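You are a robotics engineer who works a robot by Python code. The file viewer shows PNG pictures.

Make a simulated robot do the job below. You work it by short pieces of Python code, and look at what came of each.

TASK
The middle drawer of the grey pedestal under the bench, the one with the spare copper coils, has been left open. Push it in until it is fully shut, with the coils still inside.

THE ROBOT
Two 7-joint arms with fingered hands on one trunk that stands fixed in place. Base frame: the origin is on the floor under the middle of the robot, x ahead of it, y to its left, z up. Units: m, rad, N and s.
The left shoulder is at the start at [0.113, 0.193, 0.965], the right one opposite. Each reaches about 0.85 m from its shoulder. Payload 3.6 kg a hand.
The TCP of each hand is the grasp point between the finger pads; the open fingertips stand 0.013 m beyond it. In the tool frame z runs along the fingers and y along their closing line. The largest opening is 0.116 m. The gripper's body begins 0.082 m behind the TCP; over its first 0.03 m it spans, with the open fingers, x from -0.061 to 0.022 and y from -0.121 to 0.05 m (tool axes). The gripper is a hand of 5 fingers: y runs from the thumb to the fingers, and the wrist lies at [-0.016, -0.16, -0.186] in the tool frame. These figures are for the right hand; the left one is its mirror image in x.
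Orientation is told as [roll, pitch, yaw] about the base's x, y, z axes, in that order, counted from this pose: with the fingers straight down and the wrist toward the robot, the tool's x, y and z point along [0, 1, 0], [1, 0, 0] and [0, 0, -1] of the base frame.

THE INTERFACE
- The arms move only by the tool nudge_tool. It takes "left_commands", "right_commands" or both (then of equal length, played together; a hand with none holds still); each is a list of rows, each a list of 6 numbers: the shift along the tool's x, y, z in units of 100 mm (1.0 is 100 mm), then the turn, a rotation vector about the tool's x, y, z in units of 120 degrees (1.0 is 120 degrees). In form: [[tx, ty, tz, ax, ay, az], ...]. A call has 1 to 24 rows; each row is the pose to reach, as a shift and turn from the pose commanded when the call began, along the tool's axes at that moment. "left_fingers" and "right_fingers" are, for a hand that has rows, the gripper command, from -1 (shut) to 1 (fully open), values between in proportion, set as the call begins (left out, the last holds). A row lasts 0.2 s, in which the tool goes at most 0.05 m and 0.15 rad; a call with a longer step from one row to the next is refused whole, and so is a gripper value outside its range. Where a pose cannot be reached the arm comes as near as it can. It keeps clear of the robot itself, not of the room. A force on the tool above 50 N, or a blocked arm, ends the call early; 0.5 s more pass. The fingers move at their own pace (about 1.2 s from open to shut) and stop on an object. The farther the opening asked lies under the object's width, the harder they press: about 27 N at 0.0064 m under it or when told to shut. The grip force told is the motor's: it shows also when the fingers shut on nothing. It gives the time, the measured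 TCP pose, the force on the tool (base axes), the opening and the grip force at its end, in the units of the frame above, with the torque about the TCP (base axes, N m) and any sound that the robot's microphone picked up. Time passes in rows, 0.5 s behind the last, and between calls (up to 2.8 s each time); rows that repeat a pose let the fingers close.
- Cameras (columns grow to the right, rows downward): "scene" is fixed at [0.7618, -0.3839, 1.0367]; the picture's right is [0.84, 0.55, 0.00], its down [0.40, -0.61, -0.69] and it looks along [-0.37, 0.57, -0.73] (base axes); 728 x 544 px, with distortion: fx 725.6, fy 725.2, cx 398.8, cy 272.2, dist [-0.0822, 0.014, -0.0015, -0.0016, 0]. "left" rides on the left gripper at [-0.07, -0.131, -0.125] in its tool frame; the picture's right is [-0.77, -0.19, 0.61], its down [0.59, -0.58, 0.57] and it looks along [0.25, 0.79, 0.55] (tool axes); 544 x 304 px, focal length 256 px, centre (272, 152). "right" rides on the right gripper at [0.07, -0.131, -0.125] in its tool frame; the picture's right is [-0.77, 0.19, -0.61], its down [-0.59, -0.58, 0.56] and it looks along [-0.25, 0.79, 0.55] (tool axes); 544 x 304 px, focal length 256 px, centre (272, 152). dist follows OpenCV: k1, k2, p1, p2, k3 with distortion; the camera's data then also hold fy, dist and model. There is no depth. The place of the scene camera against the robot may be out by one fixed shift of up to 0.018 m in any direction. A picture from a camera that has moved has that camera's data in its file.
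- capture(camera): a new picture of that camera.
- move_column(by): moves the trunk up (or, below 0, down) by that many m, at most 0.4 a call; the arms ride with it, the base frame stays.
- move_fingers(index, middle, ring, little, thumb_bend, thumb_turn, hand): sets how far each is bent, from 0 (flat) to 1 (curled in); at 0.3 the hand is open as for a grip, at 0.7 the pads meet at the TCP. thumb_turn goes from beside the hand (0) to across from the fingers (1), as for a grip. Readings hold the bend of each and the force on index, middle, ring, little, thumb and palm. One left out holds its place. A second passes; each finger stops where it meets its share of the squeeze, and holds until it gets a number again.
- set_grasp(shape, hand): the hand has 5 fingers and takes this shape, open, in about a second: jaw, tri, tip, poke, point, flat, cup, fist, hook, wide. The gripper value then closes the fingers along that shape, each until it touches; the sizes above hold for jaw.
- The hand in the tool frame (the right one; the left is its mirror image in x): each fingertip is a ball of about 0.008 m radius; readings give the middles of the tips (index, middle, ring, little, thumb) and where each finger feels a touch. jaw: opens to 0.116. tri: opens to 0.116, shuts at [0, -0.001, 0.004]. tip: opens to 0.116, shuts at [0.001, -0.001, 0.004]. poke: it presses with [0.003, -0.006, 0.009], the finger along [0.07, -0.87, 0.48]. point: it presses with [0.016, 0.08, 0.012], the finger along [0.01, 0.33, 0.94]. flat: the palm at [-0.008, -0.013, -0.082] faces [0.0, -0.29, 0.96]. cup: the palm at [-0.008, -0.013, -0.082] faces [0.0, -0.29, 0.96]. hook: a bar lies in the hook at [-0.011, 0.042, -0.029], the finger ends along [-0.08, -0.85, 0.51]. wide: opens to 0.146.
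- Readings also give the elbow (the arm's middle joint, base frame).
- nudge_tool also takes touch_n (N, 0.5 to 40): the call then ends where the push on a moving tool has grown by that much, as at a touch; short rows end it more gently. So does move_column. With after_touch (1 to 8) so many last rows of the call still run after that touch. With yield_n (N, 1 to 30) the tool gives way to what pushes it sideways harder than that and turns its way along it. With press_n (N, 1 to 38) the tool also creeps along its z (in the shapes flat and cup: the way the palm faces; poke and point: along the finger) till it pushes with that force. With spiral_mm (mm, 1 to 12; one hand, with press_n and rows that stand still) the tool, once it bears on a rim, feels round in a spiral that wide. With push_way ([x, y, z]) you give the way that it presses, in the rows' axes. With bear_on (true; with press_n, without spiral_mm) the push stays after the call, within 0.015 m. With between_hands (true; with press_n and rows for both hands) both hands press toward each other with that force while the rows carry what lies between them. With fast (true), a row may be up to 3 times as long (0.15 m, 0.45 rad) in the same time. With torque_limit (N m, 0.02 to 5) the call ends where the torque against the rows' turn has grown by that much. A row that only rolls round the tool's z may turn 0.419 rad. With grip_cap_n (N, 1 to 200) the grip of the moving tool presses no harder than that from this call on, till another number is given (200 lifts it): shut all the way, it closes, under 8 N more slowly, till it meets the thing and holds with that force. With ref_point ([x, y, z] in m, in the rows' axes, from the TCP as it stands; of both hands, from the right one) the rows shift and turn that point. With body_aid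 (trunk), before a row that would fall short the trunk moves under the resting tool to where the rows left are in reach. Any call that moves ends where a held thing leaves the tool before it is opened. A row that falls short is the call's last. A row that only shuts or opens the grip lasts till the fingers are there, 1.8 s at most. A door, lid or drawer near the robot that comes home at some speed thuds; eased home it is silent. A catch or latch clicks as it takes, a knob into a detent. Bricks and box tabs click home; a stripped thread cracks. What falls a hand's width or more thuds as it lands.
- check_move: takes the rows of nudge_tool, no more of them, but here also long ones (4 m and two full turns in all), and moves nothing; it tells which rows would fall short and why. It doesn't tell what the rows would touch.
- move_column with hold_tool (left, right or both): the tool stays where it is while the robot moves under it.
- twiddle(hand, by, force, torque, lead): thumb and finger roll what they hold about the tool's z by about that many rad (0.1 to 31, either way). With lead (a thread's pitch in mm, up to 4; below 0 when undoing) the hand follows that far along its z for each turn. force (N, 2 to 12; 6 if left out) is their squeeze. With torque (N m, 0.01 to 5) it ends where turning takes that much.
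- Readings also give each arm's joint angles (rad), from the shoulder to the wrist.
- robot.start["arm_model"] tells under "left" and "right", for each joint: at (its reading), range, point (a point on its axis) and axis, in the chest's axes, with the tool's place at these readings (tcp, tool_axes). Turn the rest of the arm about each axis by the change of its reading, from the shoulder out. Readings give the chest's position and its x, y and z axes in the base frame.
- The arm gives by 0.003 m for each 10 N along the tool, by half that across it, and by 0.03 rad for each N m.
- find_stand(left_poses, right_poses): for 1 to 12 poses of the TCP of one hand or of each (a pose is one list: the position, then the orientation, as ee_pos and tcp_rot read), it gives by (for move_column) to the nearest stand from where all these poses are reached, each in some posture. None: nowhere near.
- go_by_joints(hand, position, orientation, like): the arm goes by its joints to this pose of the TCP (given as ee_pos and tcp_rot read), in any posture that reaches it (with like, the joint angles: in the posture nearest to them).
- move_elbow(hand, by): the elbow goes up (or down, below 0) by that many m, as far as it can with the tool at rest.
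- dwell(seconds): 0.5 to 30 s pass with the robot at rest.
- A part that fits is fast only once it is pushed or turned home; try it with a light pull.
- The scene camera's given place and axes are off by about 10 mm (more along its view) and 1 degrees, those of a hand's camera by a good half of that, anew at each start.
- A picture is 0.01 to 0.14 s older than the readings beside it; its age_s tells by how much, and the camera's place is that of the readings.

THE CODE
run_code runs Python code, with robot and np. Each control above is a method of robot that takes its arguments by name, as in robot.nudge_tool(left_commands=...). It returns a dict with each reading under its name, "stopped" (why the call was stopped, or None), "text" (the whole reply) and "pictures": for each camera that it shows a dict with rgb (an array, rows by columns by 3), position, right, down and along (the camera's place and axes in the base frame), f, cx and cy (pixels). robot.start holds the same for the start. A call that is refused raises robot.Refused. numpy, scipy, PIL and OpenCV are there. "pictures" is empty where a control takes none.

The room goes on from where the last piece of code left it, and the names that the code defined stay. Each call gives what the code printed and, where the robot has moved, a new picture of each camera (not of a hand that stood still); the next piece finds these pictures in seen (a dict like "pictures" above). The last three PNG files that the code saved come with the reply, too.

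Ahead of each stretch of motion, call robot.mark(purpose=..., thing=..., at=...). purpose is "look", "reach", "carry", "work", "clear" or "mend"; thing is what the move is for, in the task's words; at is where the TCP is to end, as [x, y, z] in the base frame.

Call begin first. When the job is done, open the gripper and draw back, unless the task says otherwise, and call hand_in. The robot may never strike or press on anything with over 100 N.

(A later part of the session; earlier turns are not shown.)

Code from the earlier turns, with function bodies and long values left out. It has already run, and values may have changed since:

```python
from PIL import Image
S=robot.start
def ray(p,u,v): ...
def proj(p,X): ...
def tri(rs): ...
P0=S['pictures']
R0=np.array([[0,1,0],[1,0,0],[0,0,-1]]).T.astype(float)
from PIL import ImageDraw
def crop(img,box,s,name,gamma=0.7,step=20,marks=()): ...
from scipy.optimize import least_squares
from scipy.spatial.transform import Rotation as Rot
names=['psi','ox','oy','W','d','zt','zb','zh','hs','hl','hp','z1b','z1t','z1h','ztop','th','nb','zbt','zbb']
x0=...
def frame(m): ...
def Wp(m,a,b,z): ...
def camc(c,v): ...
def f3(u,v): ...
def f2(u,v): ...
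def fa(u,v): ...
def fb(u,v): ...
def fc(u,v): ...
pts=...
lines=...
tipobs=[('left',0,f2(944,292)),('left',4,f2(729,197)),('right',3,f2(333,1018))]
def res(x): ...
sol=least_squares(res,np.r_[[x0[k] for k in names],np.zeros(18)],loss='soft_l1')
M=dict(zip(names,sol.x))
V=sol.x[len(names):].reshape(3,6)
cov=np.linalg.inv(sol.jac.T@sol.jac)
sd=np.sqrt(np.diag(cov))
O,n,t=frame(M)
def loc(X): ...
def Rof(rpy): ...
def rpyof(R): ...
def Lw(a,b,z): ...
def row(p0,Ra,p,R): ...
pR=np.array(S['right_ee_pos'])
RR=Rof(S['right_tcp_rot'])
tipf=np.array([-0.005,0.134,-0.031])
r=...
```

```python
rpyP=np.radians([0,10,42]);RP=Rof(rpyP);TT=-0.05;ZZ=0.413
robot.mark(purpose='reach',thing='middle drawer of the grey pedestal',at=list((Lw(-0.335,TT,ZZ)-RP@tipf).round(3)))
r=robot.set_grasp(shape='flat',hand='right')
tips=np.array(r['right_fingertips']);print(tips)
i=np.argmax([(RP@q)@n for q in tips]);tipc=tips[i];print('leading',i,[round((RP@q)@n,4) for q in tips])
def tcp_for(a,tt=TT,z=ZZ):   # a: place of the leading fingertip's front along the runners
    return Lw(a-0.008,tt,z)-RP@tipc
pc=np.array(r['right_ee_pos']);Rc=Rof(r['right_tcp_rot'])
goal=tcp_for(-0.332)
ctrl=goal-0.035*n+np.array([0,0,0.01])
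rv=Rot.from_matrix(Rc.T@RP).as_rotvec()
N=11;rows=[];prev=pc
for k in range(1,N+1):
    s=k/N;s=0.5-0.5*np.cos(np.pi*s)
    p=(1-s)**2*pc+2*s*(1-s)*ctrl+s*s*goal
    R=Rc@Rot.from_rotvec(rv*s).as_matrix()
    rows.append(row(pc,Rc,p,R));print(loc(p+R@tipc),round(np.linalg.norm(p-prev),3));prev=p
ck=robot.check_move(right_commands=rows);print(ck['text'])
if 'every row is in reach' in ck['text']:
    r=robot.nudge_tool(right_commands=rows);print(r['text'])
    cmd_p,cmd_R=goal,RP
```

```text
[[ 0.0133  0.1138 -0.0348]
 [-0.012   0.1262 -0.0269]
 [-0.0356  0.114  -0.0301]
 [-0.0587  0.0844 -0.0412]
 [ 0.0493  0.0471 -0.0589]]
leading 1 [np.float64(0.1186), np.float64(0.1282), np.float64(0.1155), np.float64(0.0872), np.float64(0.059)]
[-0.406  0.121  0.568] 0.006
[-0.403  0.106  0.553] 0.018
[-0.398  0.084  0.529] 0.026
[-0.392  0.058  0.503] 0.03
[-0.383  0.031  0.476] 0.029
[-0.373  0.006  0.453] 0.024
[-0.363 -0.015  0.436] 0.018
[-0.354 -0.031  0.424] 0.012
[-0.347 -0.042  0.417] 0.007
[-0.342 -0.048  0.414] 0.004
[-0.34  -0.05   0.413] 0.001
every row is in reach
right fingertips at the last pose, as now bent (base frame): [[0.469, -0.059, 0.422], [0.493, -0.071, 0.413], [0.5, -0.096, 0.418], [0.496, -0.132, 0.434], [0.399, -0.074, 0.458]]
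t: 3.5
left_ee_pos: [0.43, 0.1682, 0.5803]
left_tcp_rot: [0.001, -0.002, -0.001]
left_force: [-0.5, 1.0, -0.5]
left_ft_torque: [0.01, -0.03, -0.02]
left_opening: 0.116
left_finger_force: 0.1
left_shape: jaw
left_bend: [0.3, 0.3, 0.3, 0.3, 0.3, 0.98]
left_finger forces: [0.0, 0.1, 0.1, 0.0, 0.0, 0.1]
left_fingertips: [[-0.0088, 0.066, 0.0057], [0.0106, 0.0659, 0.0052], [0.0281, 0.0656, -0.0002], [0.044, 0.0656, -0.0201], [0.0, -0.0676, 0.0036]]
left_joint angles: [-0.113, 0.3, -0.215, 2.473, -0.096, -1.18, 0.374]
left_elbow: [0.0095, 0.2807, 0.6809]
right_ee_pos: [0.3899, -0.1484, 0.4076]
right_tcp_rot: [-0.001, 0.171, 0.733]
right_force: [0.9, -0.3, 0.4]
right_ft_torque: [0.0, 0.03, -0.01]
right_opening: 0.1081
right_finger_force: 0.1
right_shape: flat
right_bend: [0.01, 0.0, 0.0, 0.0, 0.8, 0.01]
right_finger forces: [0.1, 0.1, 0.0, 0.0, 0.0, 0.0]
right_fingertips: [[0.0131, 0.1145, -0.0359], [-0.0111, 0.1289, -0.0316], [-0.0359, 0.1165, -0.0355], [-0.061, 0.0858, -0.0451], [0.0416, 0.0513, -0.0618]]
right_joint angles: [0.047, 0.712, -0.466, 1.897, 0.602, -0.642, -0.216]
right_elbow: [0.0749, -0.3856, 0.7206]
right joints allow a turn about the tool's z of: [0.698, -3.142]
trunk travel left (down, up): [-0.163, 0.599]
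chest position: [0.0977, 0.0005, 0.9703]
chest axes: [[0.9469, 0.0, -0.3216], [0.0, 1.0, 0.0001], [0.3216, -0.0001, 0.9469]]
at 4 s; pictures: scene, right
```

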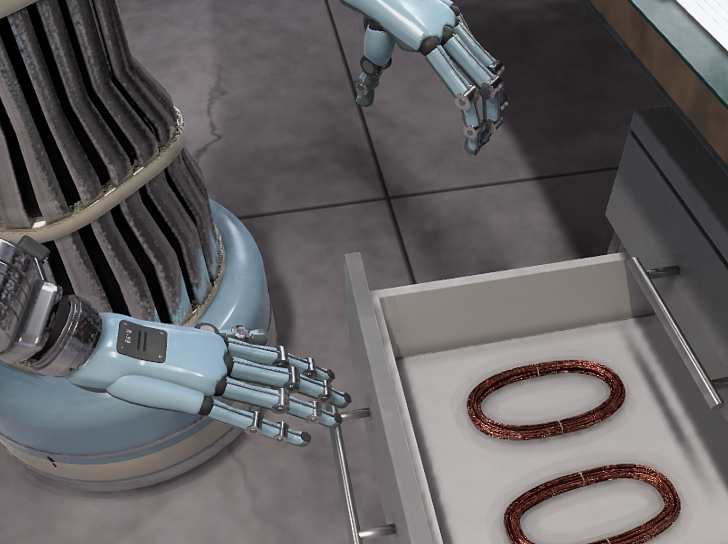

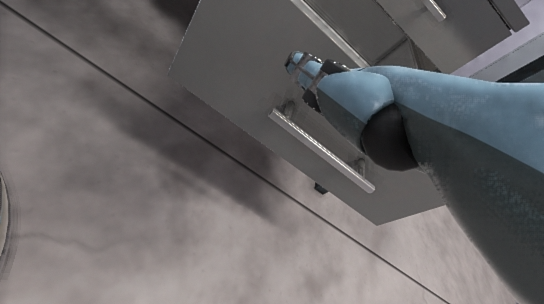

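```python
def overlay(p,name,s,d,box=None,extra=(),gamma=0.7):
    a=(255*(p['rgb']/255.)**gamma).astype(np.uint8);im=Image.fromarray(a)
    box=box or (0,0,im.width,im.height);im=im.crop(box);im=im.resize((im.width*s,im.height*s),Image.BICUBIC);D=ImageDraw.Draw(im)
    def q(X):u,v=proj(p,X);return((u-box[0]+.5)*s,(v-box[1]+.5)*s)
    def ln(A,B,c):
        L=[Lw(*(np.array(A)*(1-k/12)+np.array(B)*k/12)) for k in range(13)]
        L=[q(X) for X in L if (X-p['position'])@p['along']>0.03]
        if len(L)>1:D.line(L,fill=c)
    W=M['W']
    for a_,z0,z1,zh,c in[(-d,M['zb'],M['zt'],M['zh'],(0,255,0)),(0,M['z1b'],M['z1t'],M['z1h'],(255,255,0))]:
        cs=[(a_,-W,z0),(a_,W,z0),(a_,W,z1),(a_,-W,z1)]
        for k in range(4):ln(cs[k],cs[(k+1)%4],c)
        ln((a_-M['hs'],-M['hl'],zh),(a_-M['hs'],M['hl'],zh),c)
    for X in extra:
        x,y=q(X);D.ellipse([x-4,y-4,x+4,y+4],outline=(255,0,0))
    im.save(name)
def scn(p):
    c=camc('scene',V[0]);c['rgb']=p['rgb'];return c
def tipsW(r):return [np.array(r['right_ee_pos'])+Rof(r['right_tcp_rot'])@np.array(q) for q in r['right_fingertips']]
print([loc(x) for x in tipsW(r)])
overlay(scn(seen['scene']),'a.png',3,M['d'],(180,220,500,544),tipsW(r))
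overlay(seen['right'],'b.png',3,M['d'],None,tipsW(r))
P1=dict(seen)
tipc=np.array(r['right_fingertips'][1])
aa=(-0.3,-0.2,-0.1,-0.05,0.0,0.01,0.02,0.03,0.04,0.05)
zz=(cmd_p+RP@tipc)[2];tt=loc(cmd_p+RP@tipc)[1];print(tt,zz)
print(robot.check_move(right_commands=[row(cmd_p,RP,tcp_for(a,tt,zz),RP) for a in aa])['text'])
```

```text
[array([-0.349, -0.076,  0.423]), array([-0.337, -0.051,  0.417]), array([-0.349, -0.027,  0.423]), array([-0.379, -0.003,  0.438]), array([-0.405, -0.107,  0.46 ])]
-0.051 0.41715974635945663
every row is in reach
right fingertips at the last pose, as now bent (base frame): [[0.736, 0.208, 0.424], [0.762, 0.199, 0.417], [0.771, 0.174, 0.422], [0.767, 0.136, 0.437], [0.675, 0.191, 0.46]]
at 4 s; pictures: scene, a.png, b.png
```

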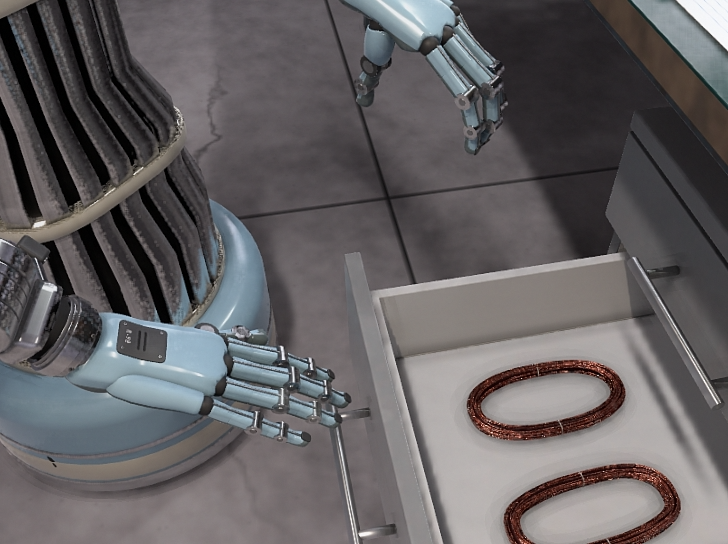

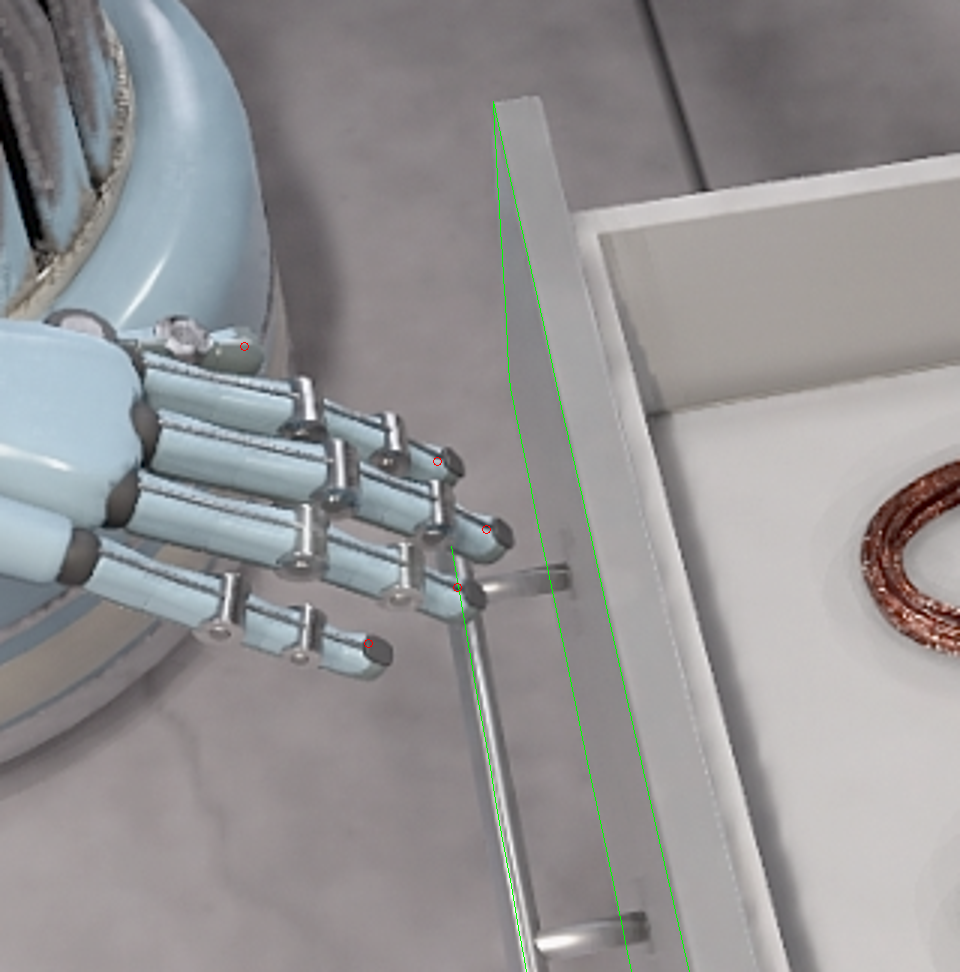

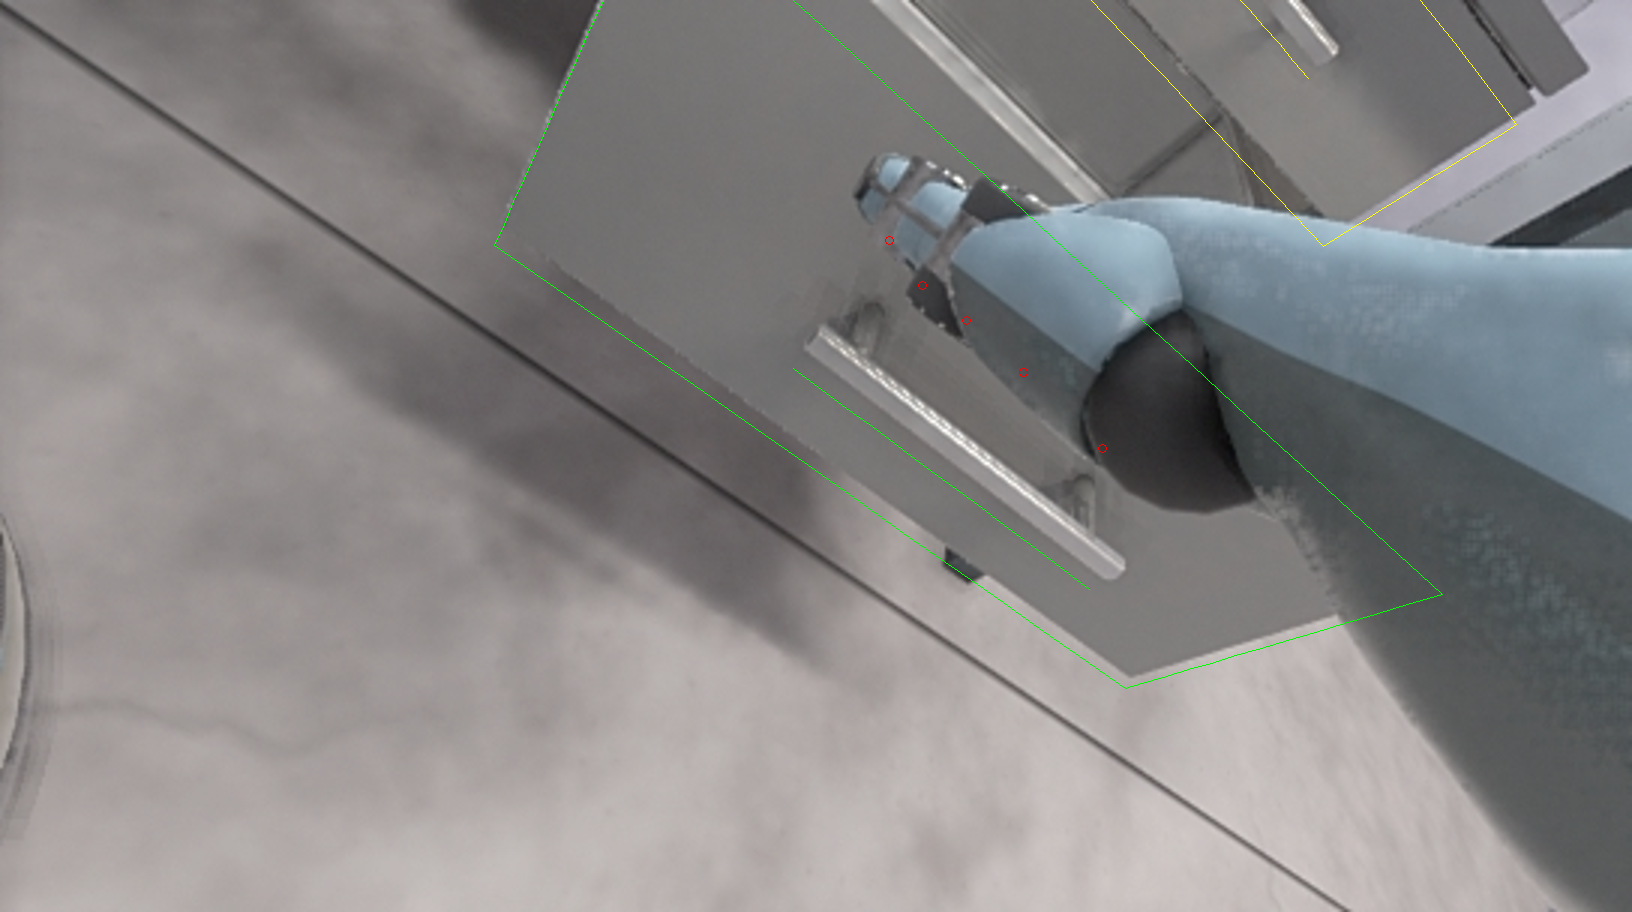

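```python
def camv(p,v):
    p=dict(p);B=np.array([p['right'],p['down'],p['along']]).T
    B2=B@Rot.from_rotvec(v[3:]).as_matrix()
    p['position']=p['position']+B@v[:3];p['right'],p['down'],p['along']=B2.T
    return p
def fs(u,v):return(180+u/3-.5,220+v/3-.5)
pts2=[
(lambda m:(-m['d'],m['W'],m['zb']),{'right1':f3(1130,677)}),
(lambda m:(-m['d']-m['hs'],-m['hl'],m['zh']),{'right1':f3(815,338)}),
(lambda m:(-m['d']-m['hs'],m['hl'],m['zh']),{'right1':f3(1116,571)}),
(lambda m:(-m['d'],-m['hp'],m['zh']),{'right1':f3(872,315)}),
(lambda m:(-m['d'],m['hp'],m['zh']),{'right1':f3(1083,484)}),
(lambda m:(-m['hs'],m['hl'],m['z1h']),{'right1':f3(1328,55)}),
(lambda m:(0,m['W'],m['z1t']),{'right1':f3(1535,103)}),
(lambda m:(0,m['W'],m['ztop']),{'right1':f3(1589,70)}),
]
lines2=[(lambda m:(-m['d'],m['zt']),{'right1':[f3(870,2),f3(1085,203)]}),
(lambda m:(-m['d'],m['zb']),{'right1':[f3(830,465),f3(650,333)]})]
TW=tipsW(r)
tipobs2=[(TW[0],fs(446,468)),(TW[1],fs(494,539)),(TW[2],fs(467,598)),(TW[3],fs(373,658)),(TW[4],fs(244,354))]+[(np.array(S[h+'_ee_pos'])+R0@np.array(S[h+'_fingertips'][i]),uv) for h,i,uv in tipobs[:2]]
def res2(x):
    m=dict(zip(names,x[:len(names)]));v=x[len(names):].reshape(3,6)
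    C={c:camv(P0[c],v[i]) for i,c in enumerate(['scene','left','right'])};C['right1']=camv(P1['right'],v[2])
    q=[]
    for f,o in pts+pts2:
        for c,uv in o.items(): q+=list((proj(C[c],Wp(m,*f(m)))-uv)/1.0)
    O_,n_,t_=frame(m)
    for f,o in lines+lines2:
        a,z=f(m)
        for c,L in o.items():
            for uv in L:
                o_,d_=ray(C[c],*uv);Q=Wp(m,a,0,z)
                N=np.cross(t_,Q-o_);N/=np.linalg.norm(N)
                q.append(N@d_*C[c]['f']/1.0)
    for Wt,uv in tipobs2:q+=list((proj(C['scene'],Wt)-uv)/2.0)
    q+=list(v[0,:3]/0.012)+list(v[0,3:]/0.012)
    for i in(1,2): q+=list(v[i,:3]/0.005)+list(v[i,3:]/0.008)
    return np.array(q)
sol2=least_squares(res2,np.r_[[M[k] for k in names],np.zeros(18)],loss='soft_l1')
M=dict(zip(names,sol2.x));V2=sol2.x[len(names):].reshape(3,6)
sd=np.sqrt(np.diag(np.linalg.inv(sol2.jac.T@sol2.jac)))
for i,k in enumerate(names):print(k,round(M[k],4),'+-',round(sd[i],4))
print(V2.round(4));print(res2(sol2.x).round(1))
O,n,t=frame(M);print(O,np.degrees(M['psi']))
print([loc(x) for x in TW])
def scn(p):return camv(p,V2[0])
overlay(camv(P1['right'],V2[2]),'b.png',3,M['d'],None,TW)
```

```text
psi 0.7828 +- 0.0045
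ox 0.7649 +- 0.0019
oy 0.1252 +- 0.0035
W 0.2089 +- 0.0015
d 0.3006 +- 0.0022
zt 0.4571 +- 0.0029
zb 0.2851 +- 0.0041
zh 0.3686 +- 0.0032
hs 0.0382 +- 0.0006
hl 0.0838 +- 0.0007
hp 0.0645 +- 0.0006
z1b 0.4608 +- 0.0035
z1t 0.5759 +- 0.0029
z1h 0.5187 +- 0.003
ztop 0.6015 +- 0.0028
th 0.0166 +- 0.0008
nb -0.0783 +- 0.0017
zbt 0.758 +- 0.0026
zbb 0.7282 +- 0.0027
[[-0.0052  0.0045  0.0319  0.0016  0.0115 -0.0036]
 [ 0.0031 -0.0112  0.0013 -0.0011 -0.0012 -0.0021]
 [-0.001   0.0055  0.0087 -0.004   0.0074 -0.0005]]
[-0.5 -0.   0.5 -0.2 -0.2  0.1 -0.  -0.8  1.   0.2  1.2 -0.1 -1.5  1.4
  0.5  1.6  0.  -0.2 -0.2  0.8  0.9  0.6 -0.2 -0.3 -0.4  0.3  1.4 -0.4
 -0.8 -0.1 -0.2 -0.9  0.8 -0.6 -0.9 -0.1 -0.5 -1.2  0.4  0.6 -0.4  0.9
  0.3  0.7  0.  -0.3  0.4 -0.3 -0.9 -0.  -0.8 -0.1 -0.2 -0.1  0.3 -0.2
  1.4 -0.5 -1.4 -0.4 -0.2  0.3  1.4  0.2 -0.8  0.8 -1.2 -0.1  0.  -0.5
  0.2 -0.1 -0.3  0.1  0.2  0.3  0.2 -0.1  1.6  0.4 -0.   1.   0.1  0.5
 -0.1 -0.  -0.   0.2  0.1 -0.2  0.1  0.  -0.  -0.4  0.8 -0.2  0.3  0.2
 -0.  -0.6 -0.4  0.7 -1.5 -0.7 -0.6  0.3 -0.2 -0.2 -0.6 -0.   0.1 -0.5
  0.6 -0.  -0.1  0.7  0.6  0.5 -0.4  0.4  2.7  0.1  1.  -0.3  0.6 -2.2
  0.3 -0.1 -0.2 -0.3 -0.2  1.1  1.7 -0.5  0.9 -0.1]
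[0.76490445 0.12517687 0.        ] 44.85188790101232
[array([-0.339, -0.078,  0.423]), array([-0.327, -0.053,  0.417]), array([-0.34 , -0.029,  0.423]), array([-0.37 , -0.005,  0.438]), array([-0.396, -0.109,  0.46 ])]
at 4 s; pictures: b.png
```

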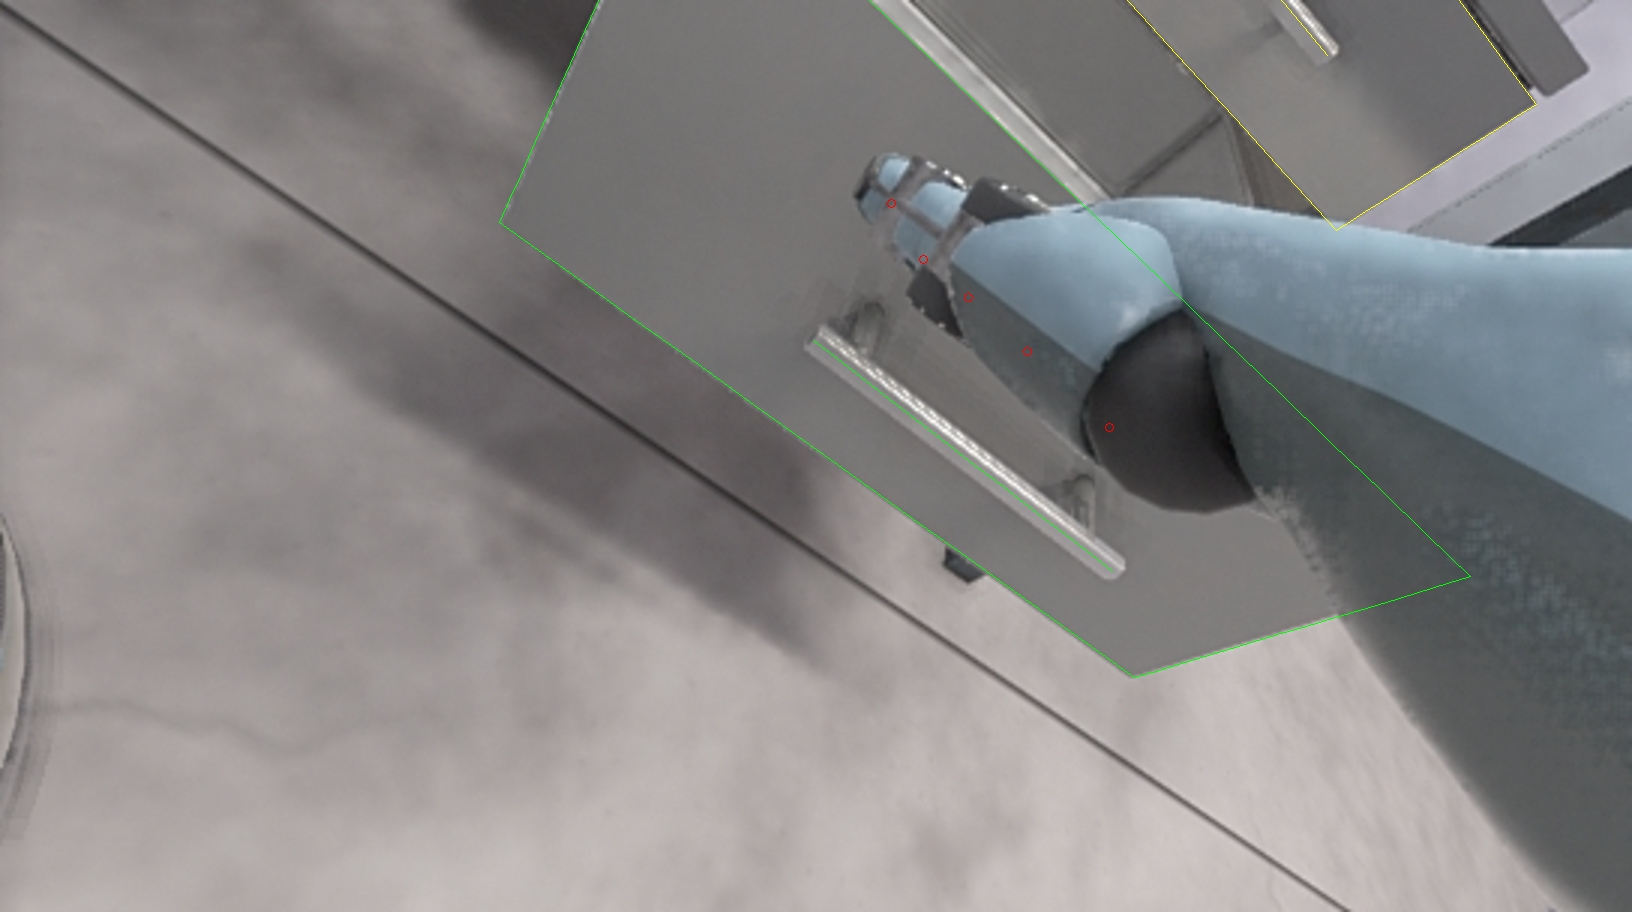

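```python
a0=((cmd_p+RP@tipc)-O)@n+0.008
steps=np.array([4,6,6,7,9,12,15,17,18,18,18,18,18,18,18,18,17,15,13,11,8,6,4.])
s=np.cumsum(steps)/steps.sum()*(-0.025-a0)
rows=[row(cmd_p,RP,cmd_p+k*n,RP) for k in s]
robot.mark(purpose='work',thing='middle drawer of the grey pedestal',at=list((cmd_p-a0*n).round(3)))
r=robot.nudge_tool(right_commands=rows);print(r['text'])
if not r['stopped']:cmd_p=cmd_p+s[-1]*n
print([loc(x) for x in tipsW(r)],np.array(r['right_force'])@n,cmd_p)
```

```text
t: 8.6
left_ee_pos: [0.43, 0.1679, 0.5804]
left_tcp_rot: [0.001, -0.002, -0.001]
left_force: [-0.5, 0.1, 0.1]
left_ft_torque: [-0.02, 0.03, 0.07]
left_opening: 0.116
left_finger_force: 0.0
left_shape: jaw
left_bend: [0.3, 0.3, 0.3, 0.3, 0.3, 0.98]
left_finger forces: [0.0, 0.1, 0.0, 0.0, 0.1, 0.0]
left_fingertips: [[-0.0088, 0.066, 0.0057], [0.0106, 0.0659, 0.0052], [0.0281, 0.0656, -0.0002], [0.044, 0.0656, -0.0201], [0.0, -0.0676, 0.0036]]
left_joint angles: [-0.112, 0.3, -0.215, 2.475, -0.098, -1.182, 0.374]
left_elbow: [0.0095, 0.2807, 0.6809]
right_ee_pos: [0.5977, 0.0594, 0.4063]
right_tcp_rot: [-0.002, 0.174, 0.731]
right_force: [-0.9, -1.5, -0.1]
right_ft_torque: [-0.06, 0.06, -0.06]
right_opening: 0.0
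right_finger_force: 0.1
right_shape: flat
right_bend: [0.0, 0.0, 0.0, 0.01, 0.8, 0.01]
right_finger forces: [0.0, 2.4, 0.1, 0.0, 0.2, 0.1]
right_fingertips: [[0.0122, 0.1146, -0.0357], [-0.0117, 0.1278, -0.0311], [-0.0359, 0.1165, -0.0355], [-0.0599, 0.0847, -0.043], [0.0416, 0.0513, -0.0618]]
right_touch: [-, [-0.007, 0.1373, -0.0307], -, -, -]
right_joint angles: [0.791, 0.183, -0.597, 1.121, 0.457, -0.74, -0.098]
right_elbow: [0.289, -0.1973, 0.6937]
right joints allow a turn about the tool's z of: [0.873, -0.524]
trunk travel left (down, up): [-0.163, 0.599]
chest position: [0.0978, 0.0007, 0.9702]
chest axes: [[0.9468, 0.0, -0.3218], [0.0, 1.0, 0.0], [0.3218, 0.0001, 0.9468]]
[array([-0.045, -0.077,  0.422]), array([-0.034, -0.053,  0.415]), array([-0.046, -0.029,  0.421]), array([-0.077, -0.007,  0.434]), array([-0.102, -0.11 ,  0.458])] -1.6959538646284453 [0.59861805 0.05878177 0.40842307]
at 9 s; pictures: scene, right
```

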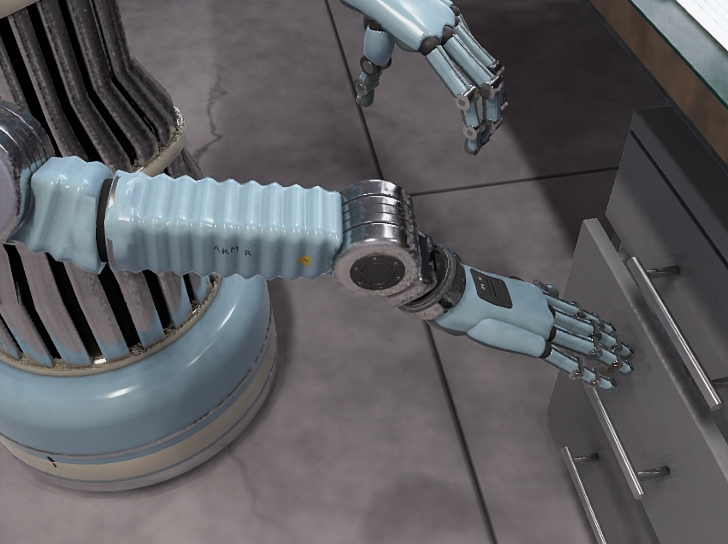

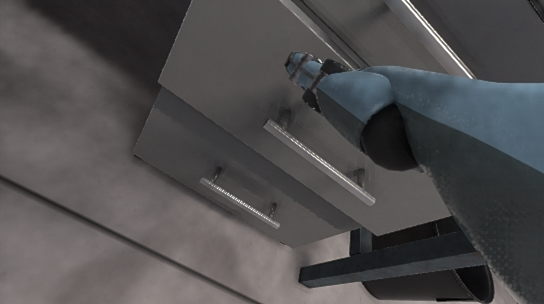

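```python
s=np.cumsum([4,4,4,4,3,3,3,3,2.5,2.5,2.5,2.5])/1000
rows=[row(cmd_p,RP,cmd_p+k*n,RP) for k in s]
r=robot.nudge_tool(right_commands=rows,touch_n=10);print(r['text'])
print([loc(x) for x in tipsW(r)],np.array(r['right_force'])@n)
crop(r['pictures']['scene']['rgb'] if 'scene' in r['pictures'] else robot.capture(camera='scene')['pictures']['scene']['rgb'],(528,180,728,544),4,'a.png',0.55)
crop(robot.capture(camera='left')['pictures']['left']['rgb'],(180,0,420,304),4,'b.png',0.6)
```

```text
t: 11.3
left_ee_pos: [0.4299, 0.1683, 0.5804]
left_tcp_rot: [0.001, -0.002, 0.0]
left_force: [-0.7, 0.0, 0.4]
left_ft_torque: [0.0, -0.03, 0.0]
left_opening: 0.116
left_finger_force: 0.0
left_shape: jaw
left_bend: [0.3, 0.3, 0.3, 0.3, 0.3, 0.98]
left_finger forces: [0.1, 0.1, 0.0, 0.0, 0.0, 0.0]
left_fingertips: [[-0.0088, 0.066, 0.0057], [0.0106, 0.0659, 0.0052], [0.0281, 0.0656, -0.0002], [0.044, 0.0656, -0.0201], [0.0, -0.0676, 0.0036]]
left_joint angles: [-0.113, 0.3, -0.215, 2.475, -0.098, -1.182, 0.374]
left_elbow: [0.0095, 0.2807, 0.6809]
right_ee_pos: [0.6178, 0.0774, 0.4057]
right_tcp_rot: [-0.002, 0.174, 0.731]
right_force: [-4.3, -3.1, -0.4]
right_ft_torque: [-0.07, 0.06, -0.06]
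right_opening: 0.0
right_finger_force: 0.1
right_shape: flat
right_bend: [0.0, 0.01, 0.0, 0.01, 0.8, 0.01]
right_finger forces: [0.1, 5.6, 0.0, 0.1, 0.0, 0.0]
right_fingertips: [[0.0122, 0.1146, -0.0357], [-0.0122, 0.1271, -0.0275], [-0.0359, 0.1165, -0.0355], [-0.0598, 0.0846, -0.0432], [0.0416, 0.0513, -0.0618]]
right_touch: [-, [-0.0089, 0.1362, -0.0285], -, -, -]
right_joint angles: [0.883, 0.124, -0.595, 0.953, 0.485, -0.686, -0.126]
right_elbow: [0.3104, -0.1723, 0.7087]
right joints allow a turn about the tool's z of: [0.698, -0.175]
trunk travel left (down, up): [-0.163, 0.599]
chest position: [0.0978, 0.0006, 0.9702]
chest axes: [[0.9468, 0.0, -0.3218], [0.0, 1.0, 0.0], [0.3218, 0.0, 0.9468]]
heard: click
stopped in row 11 (right hand): the force on the tool changed by as much as was asked; the commanded pose now lies on the row's line, as far along as the tool got
[array([-0.018, -0.076,  0.421]), array([-0.009, -0.051,  0.411]), array([-0.019, -0.028,  0.421]), array([-0.05 , -0.006,  0.434]), array([-0.075, -0.108,  0.458])] -5.234766177474201
at 11 s; pictures: scene, right, a.png, b.png
```

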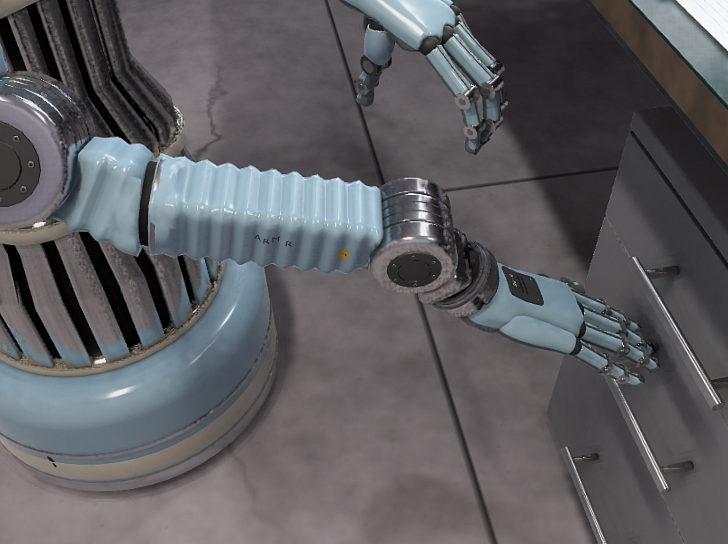

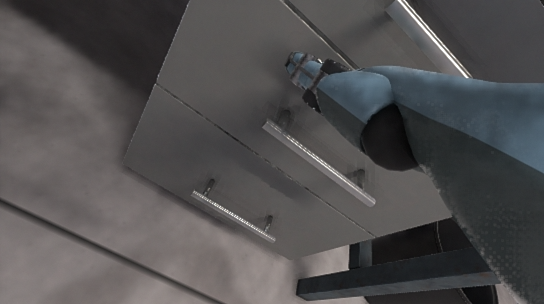

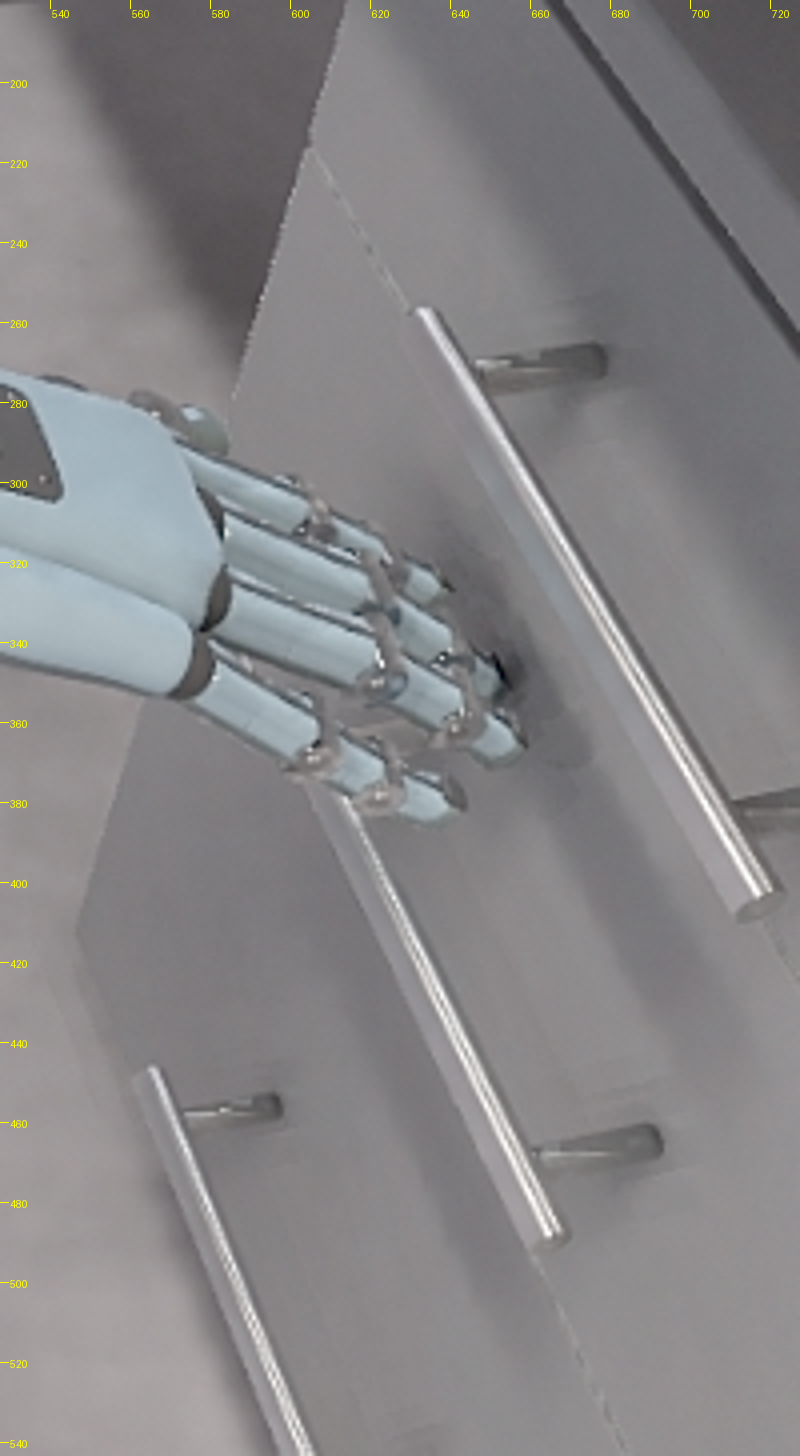

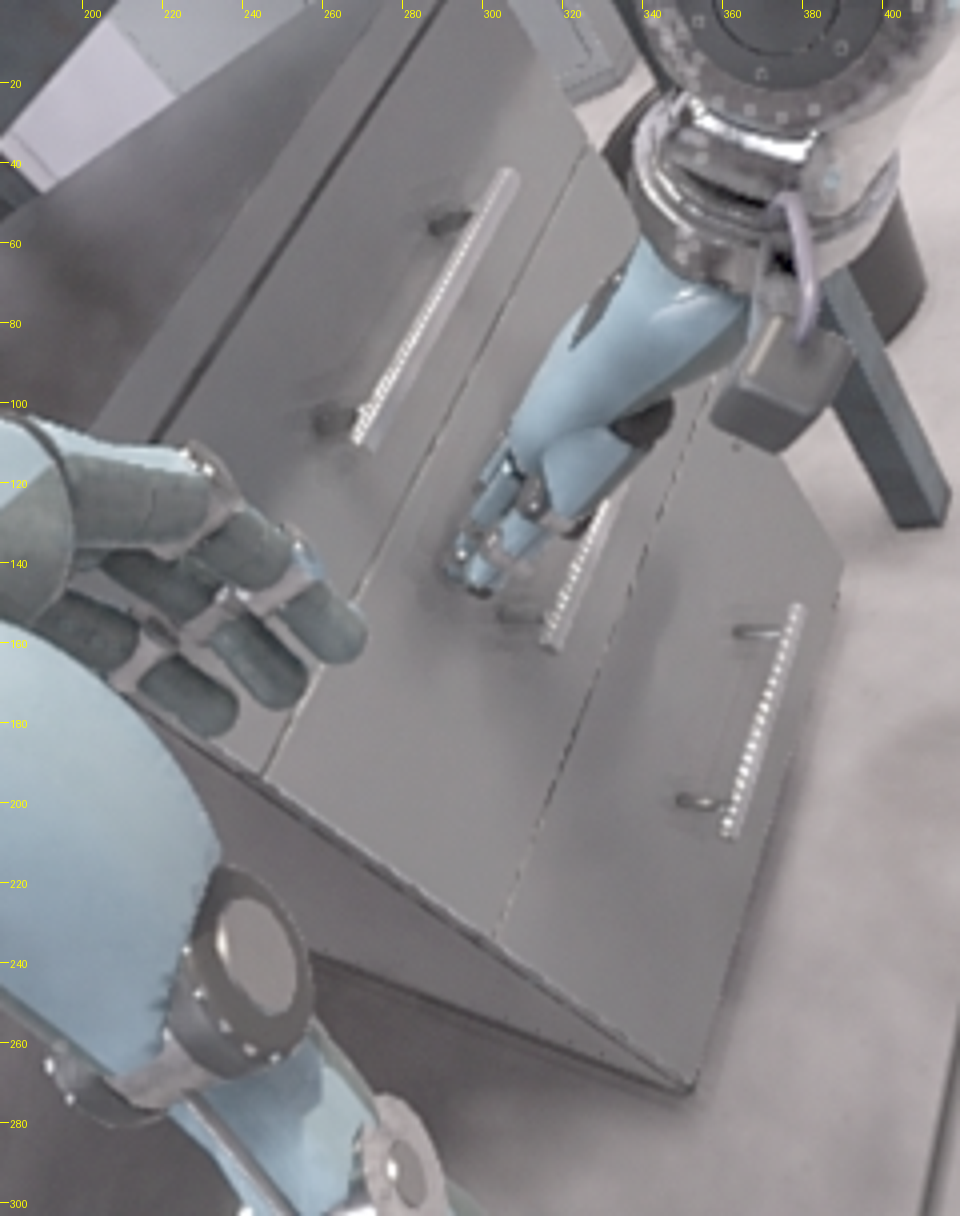

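```python
pc=np.array(r['right_ee_pos']);Rc=Rof(r['right_tcp_rot'])
goal=pc-0.18*n+0.03*t+np.array([0,0,0.04]);ctrl=pc-0.08*n
rows=[]
for k in range(1,10):
    s=0.5-0.5*np.cos(np.pi*k/9)
    rows.append(row(pc,Rc,(1-s)**2*pc+2*s*(1-s)*ctrl+s*s*goal,Rc))
ck=robot.check_move(right_commands=rows);print(ck['text'])
if 'every row is in reach' in ck['text']:
    robot.mark(purpose='clear',thing='middle drawer of the grey pedestal',at=list(goal.round(3)))
    r=robot.nudge_tool(right_commands=rows,right_fingers=1);print(r['text'])
    print([loc(x) for x in tipsW(r)])
    ps=robot.capture(camera='scene')['pictures']['scene'];pl=robot.capture(camera='left')['pictures']['left']
    crop(ps['rgb'],(528,100,728,544),3,'a.png',0.55)
    crop(pl['rgb'],(180,0,420,304),4,'b.png',0.6)
    overlay(scn(ps),'c.png',3,0.0,(528,100,728,544))
```

```text
every row is in reach
right fingertips at the last pose, as now bent (base frame): [[0.593, 0.021, 0.463], [0.617, 0.01, 0.453], [0.627, -0.014, 0.462], [0.621, -0.052, 0.476], [0.531, 0.003, 0.5]]
t: 13.6
left_ee_pos: [0.43, 0.168, 0.5803]
left_tcp_rot: [0.001, -0.002, 0.0]
left_force: [-0.9, 0.4, -0.1]
left_ft_torque: [0.04, 0.0, -0.03]
left_opening: 0.116
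left_finger_force: 0.1
left_shape: jaw
left_bend: [0.3, 0.3, 0.3, 0.3, 0.3, 0.98]
left_finger forces: [0.0, 0.0, 0.0, 0.1, 0.0, 0.1]
left_fingertips: [[-0.0088, 0.066, 0.0057], [0.0106, 0.0659, 0.0052], [0.0281, 0.0656, -0.0002], [0.044, 0.0656, -0.0201], [0.0, -0.0676, 0.0036]]
left_joint angles: [-0.112, 0.3, -0.215, 2.475, -0.098, -1.182, 0.374]
left_elbow: [0.0095, 0.2807, 0.6809]
right_ee_pos: [0.512, -0.0689, 0.4483]
right_tcp_rot: [-0.001, 0.171, 0.732]
right_force: [-0.1, -0.7, 1.2]
right_ft_torque: [0.05, -0.03, -0.02]
right_opening: 0.0
right_finger_force: 0.0
right_shape: flat
right_bend: [0.0, 0.0, 0.0, 0.0, 0.8, 0.01]
right_finger forces: [0.0, 0.0, 0.0, 0.0, 0.0, 0.0]
right_fingertips: [[0.0122, 0.1146, -0.0357], [-0.0118, 0.1277, -0.0312], [-0.0359, 0.1165, -0.0355], [-0.0599, 0.0849, -0.0448], [0.0416, 0.0513, -0.0618]]
right_joint angles: [0.438, 0.543, -0.515, 1.742, 0.56, -0.89, -0.098]
right_elbow: [0.1939, -0.3287, 0.6879]
right joints allow a turn about the tool's z of: [1.047, -1.222]
trunk travel left (down, up): [-0.163, 0.599]
chest position: [0.0978, 0.0006, 0.9702]
chest axes: [[0.9468, 0.0, -0.3218], [0.0, 1.0, 0.0], [0.3218, 0.0, 0.9468]]
[array([-0.197, -0.047,  0.464]), array([-0.186, -0.022,  0.457]), array([-0.197,  0.001,  0.463]), array([-0.228,  0.024,  0.478]), array([-0.253, -0.079,  0.5  ])]
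at 14 s; pictures: scene, right, a.png, b.png, c.png
```

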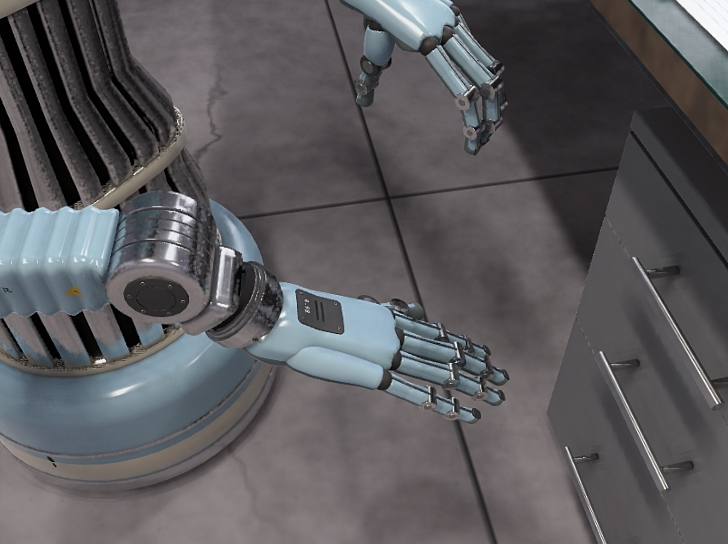

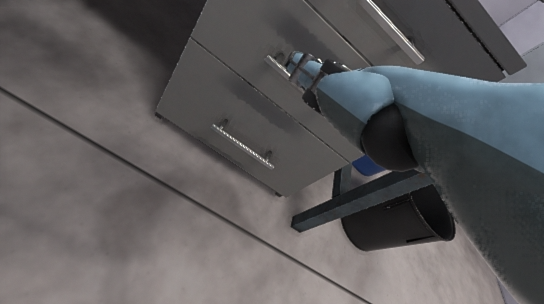

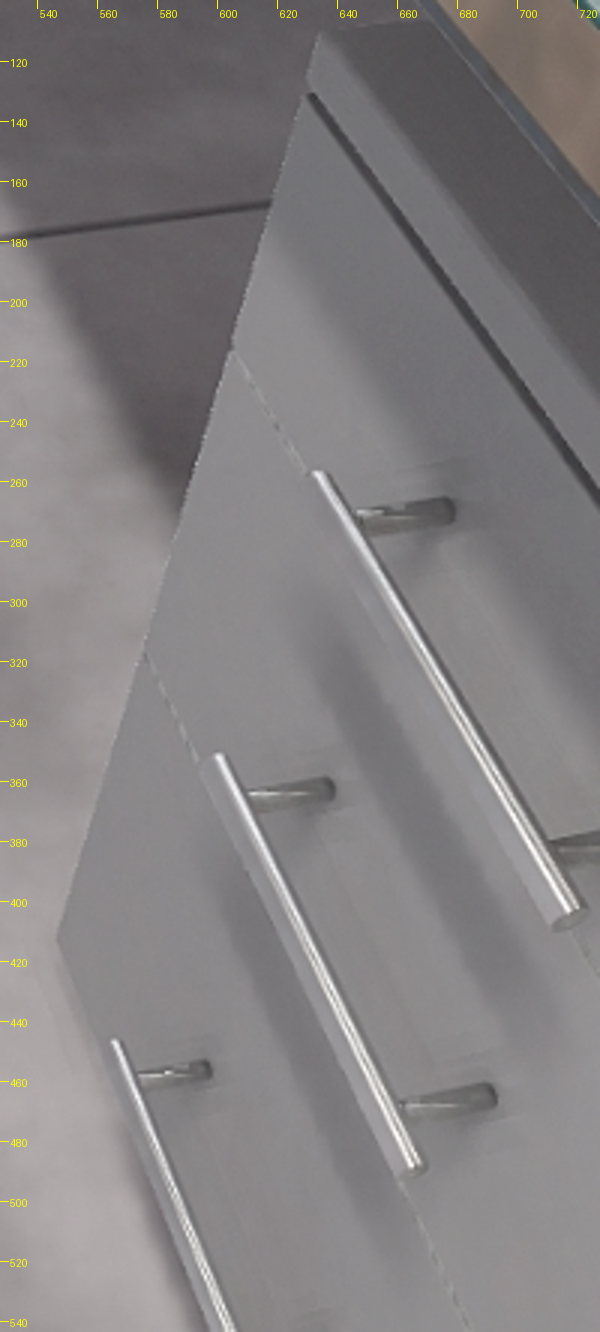

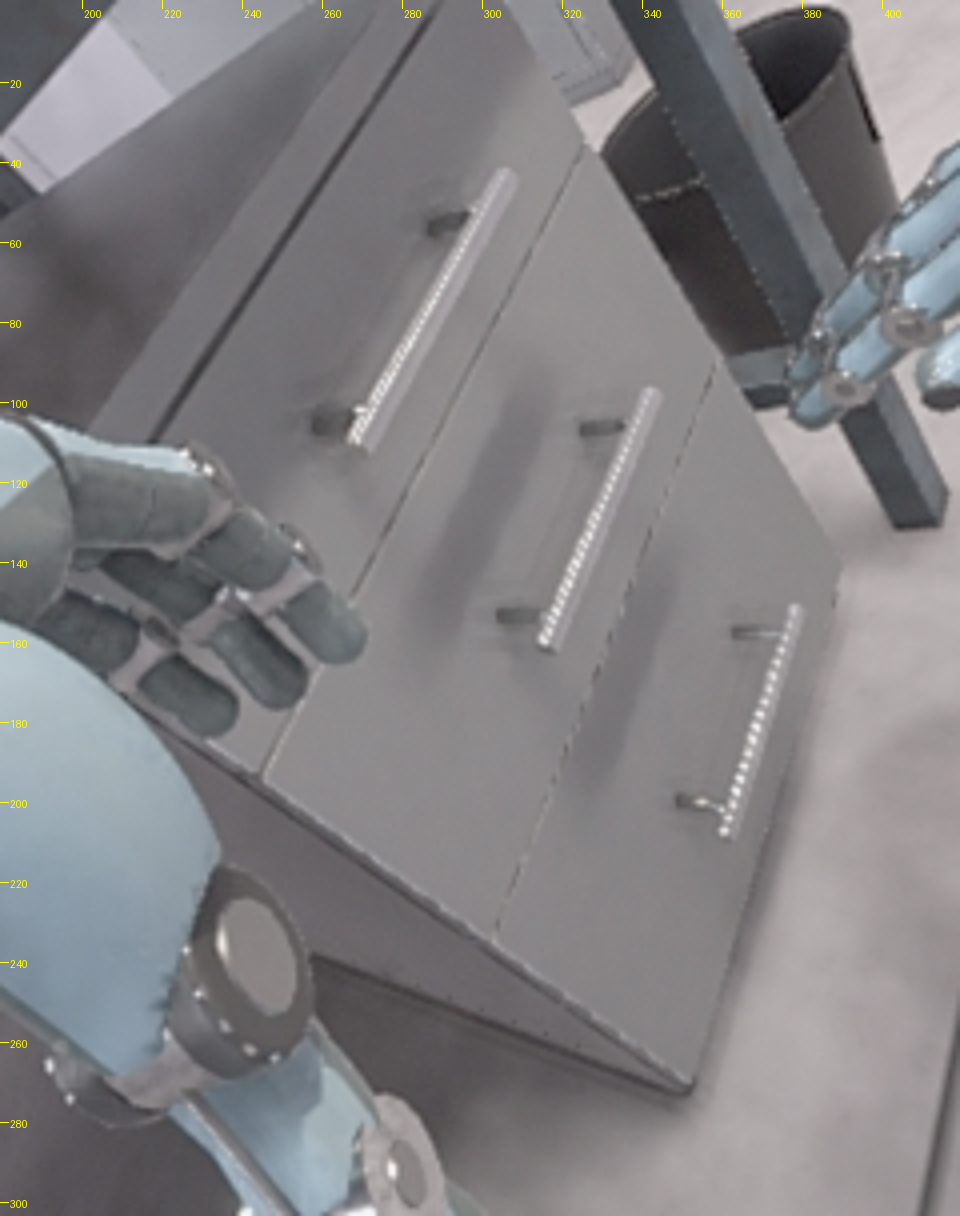

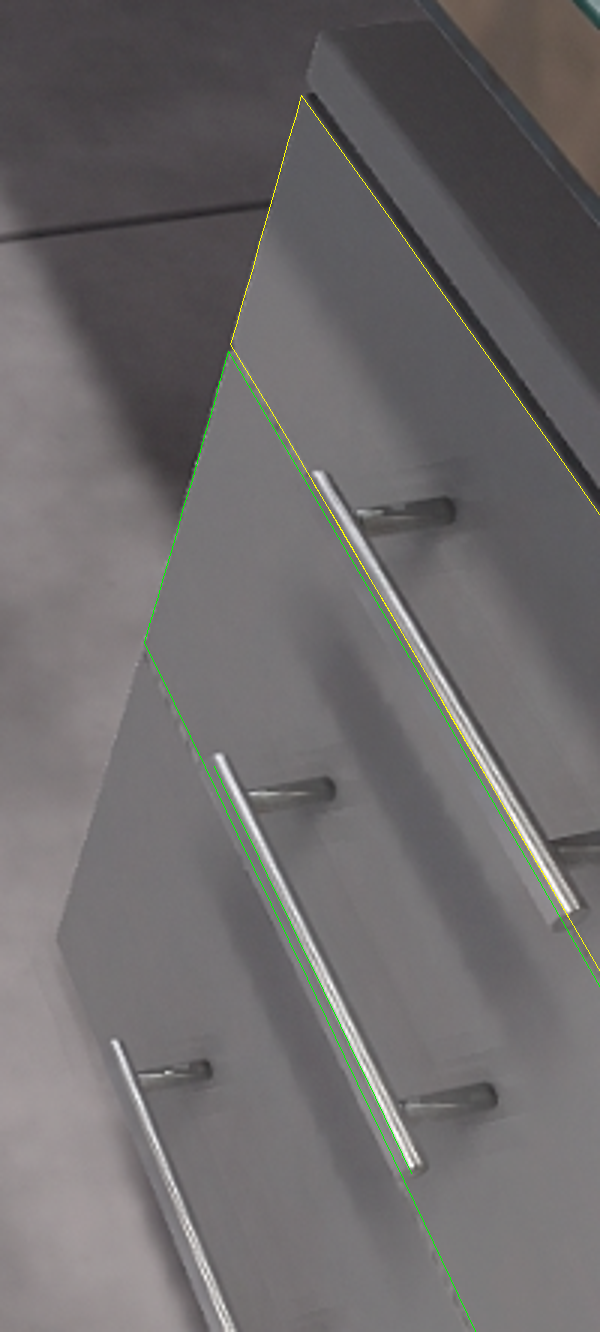

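Request:
hand_in()

```text
Handed in.
```

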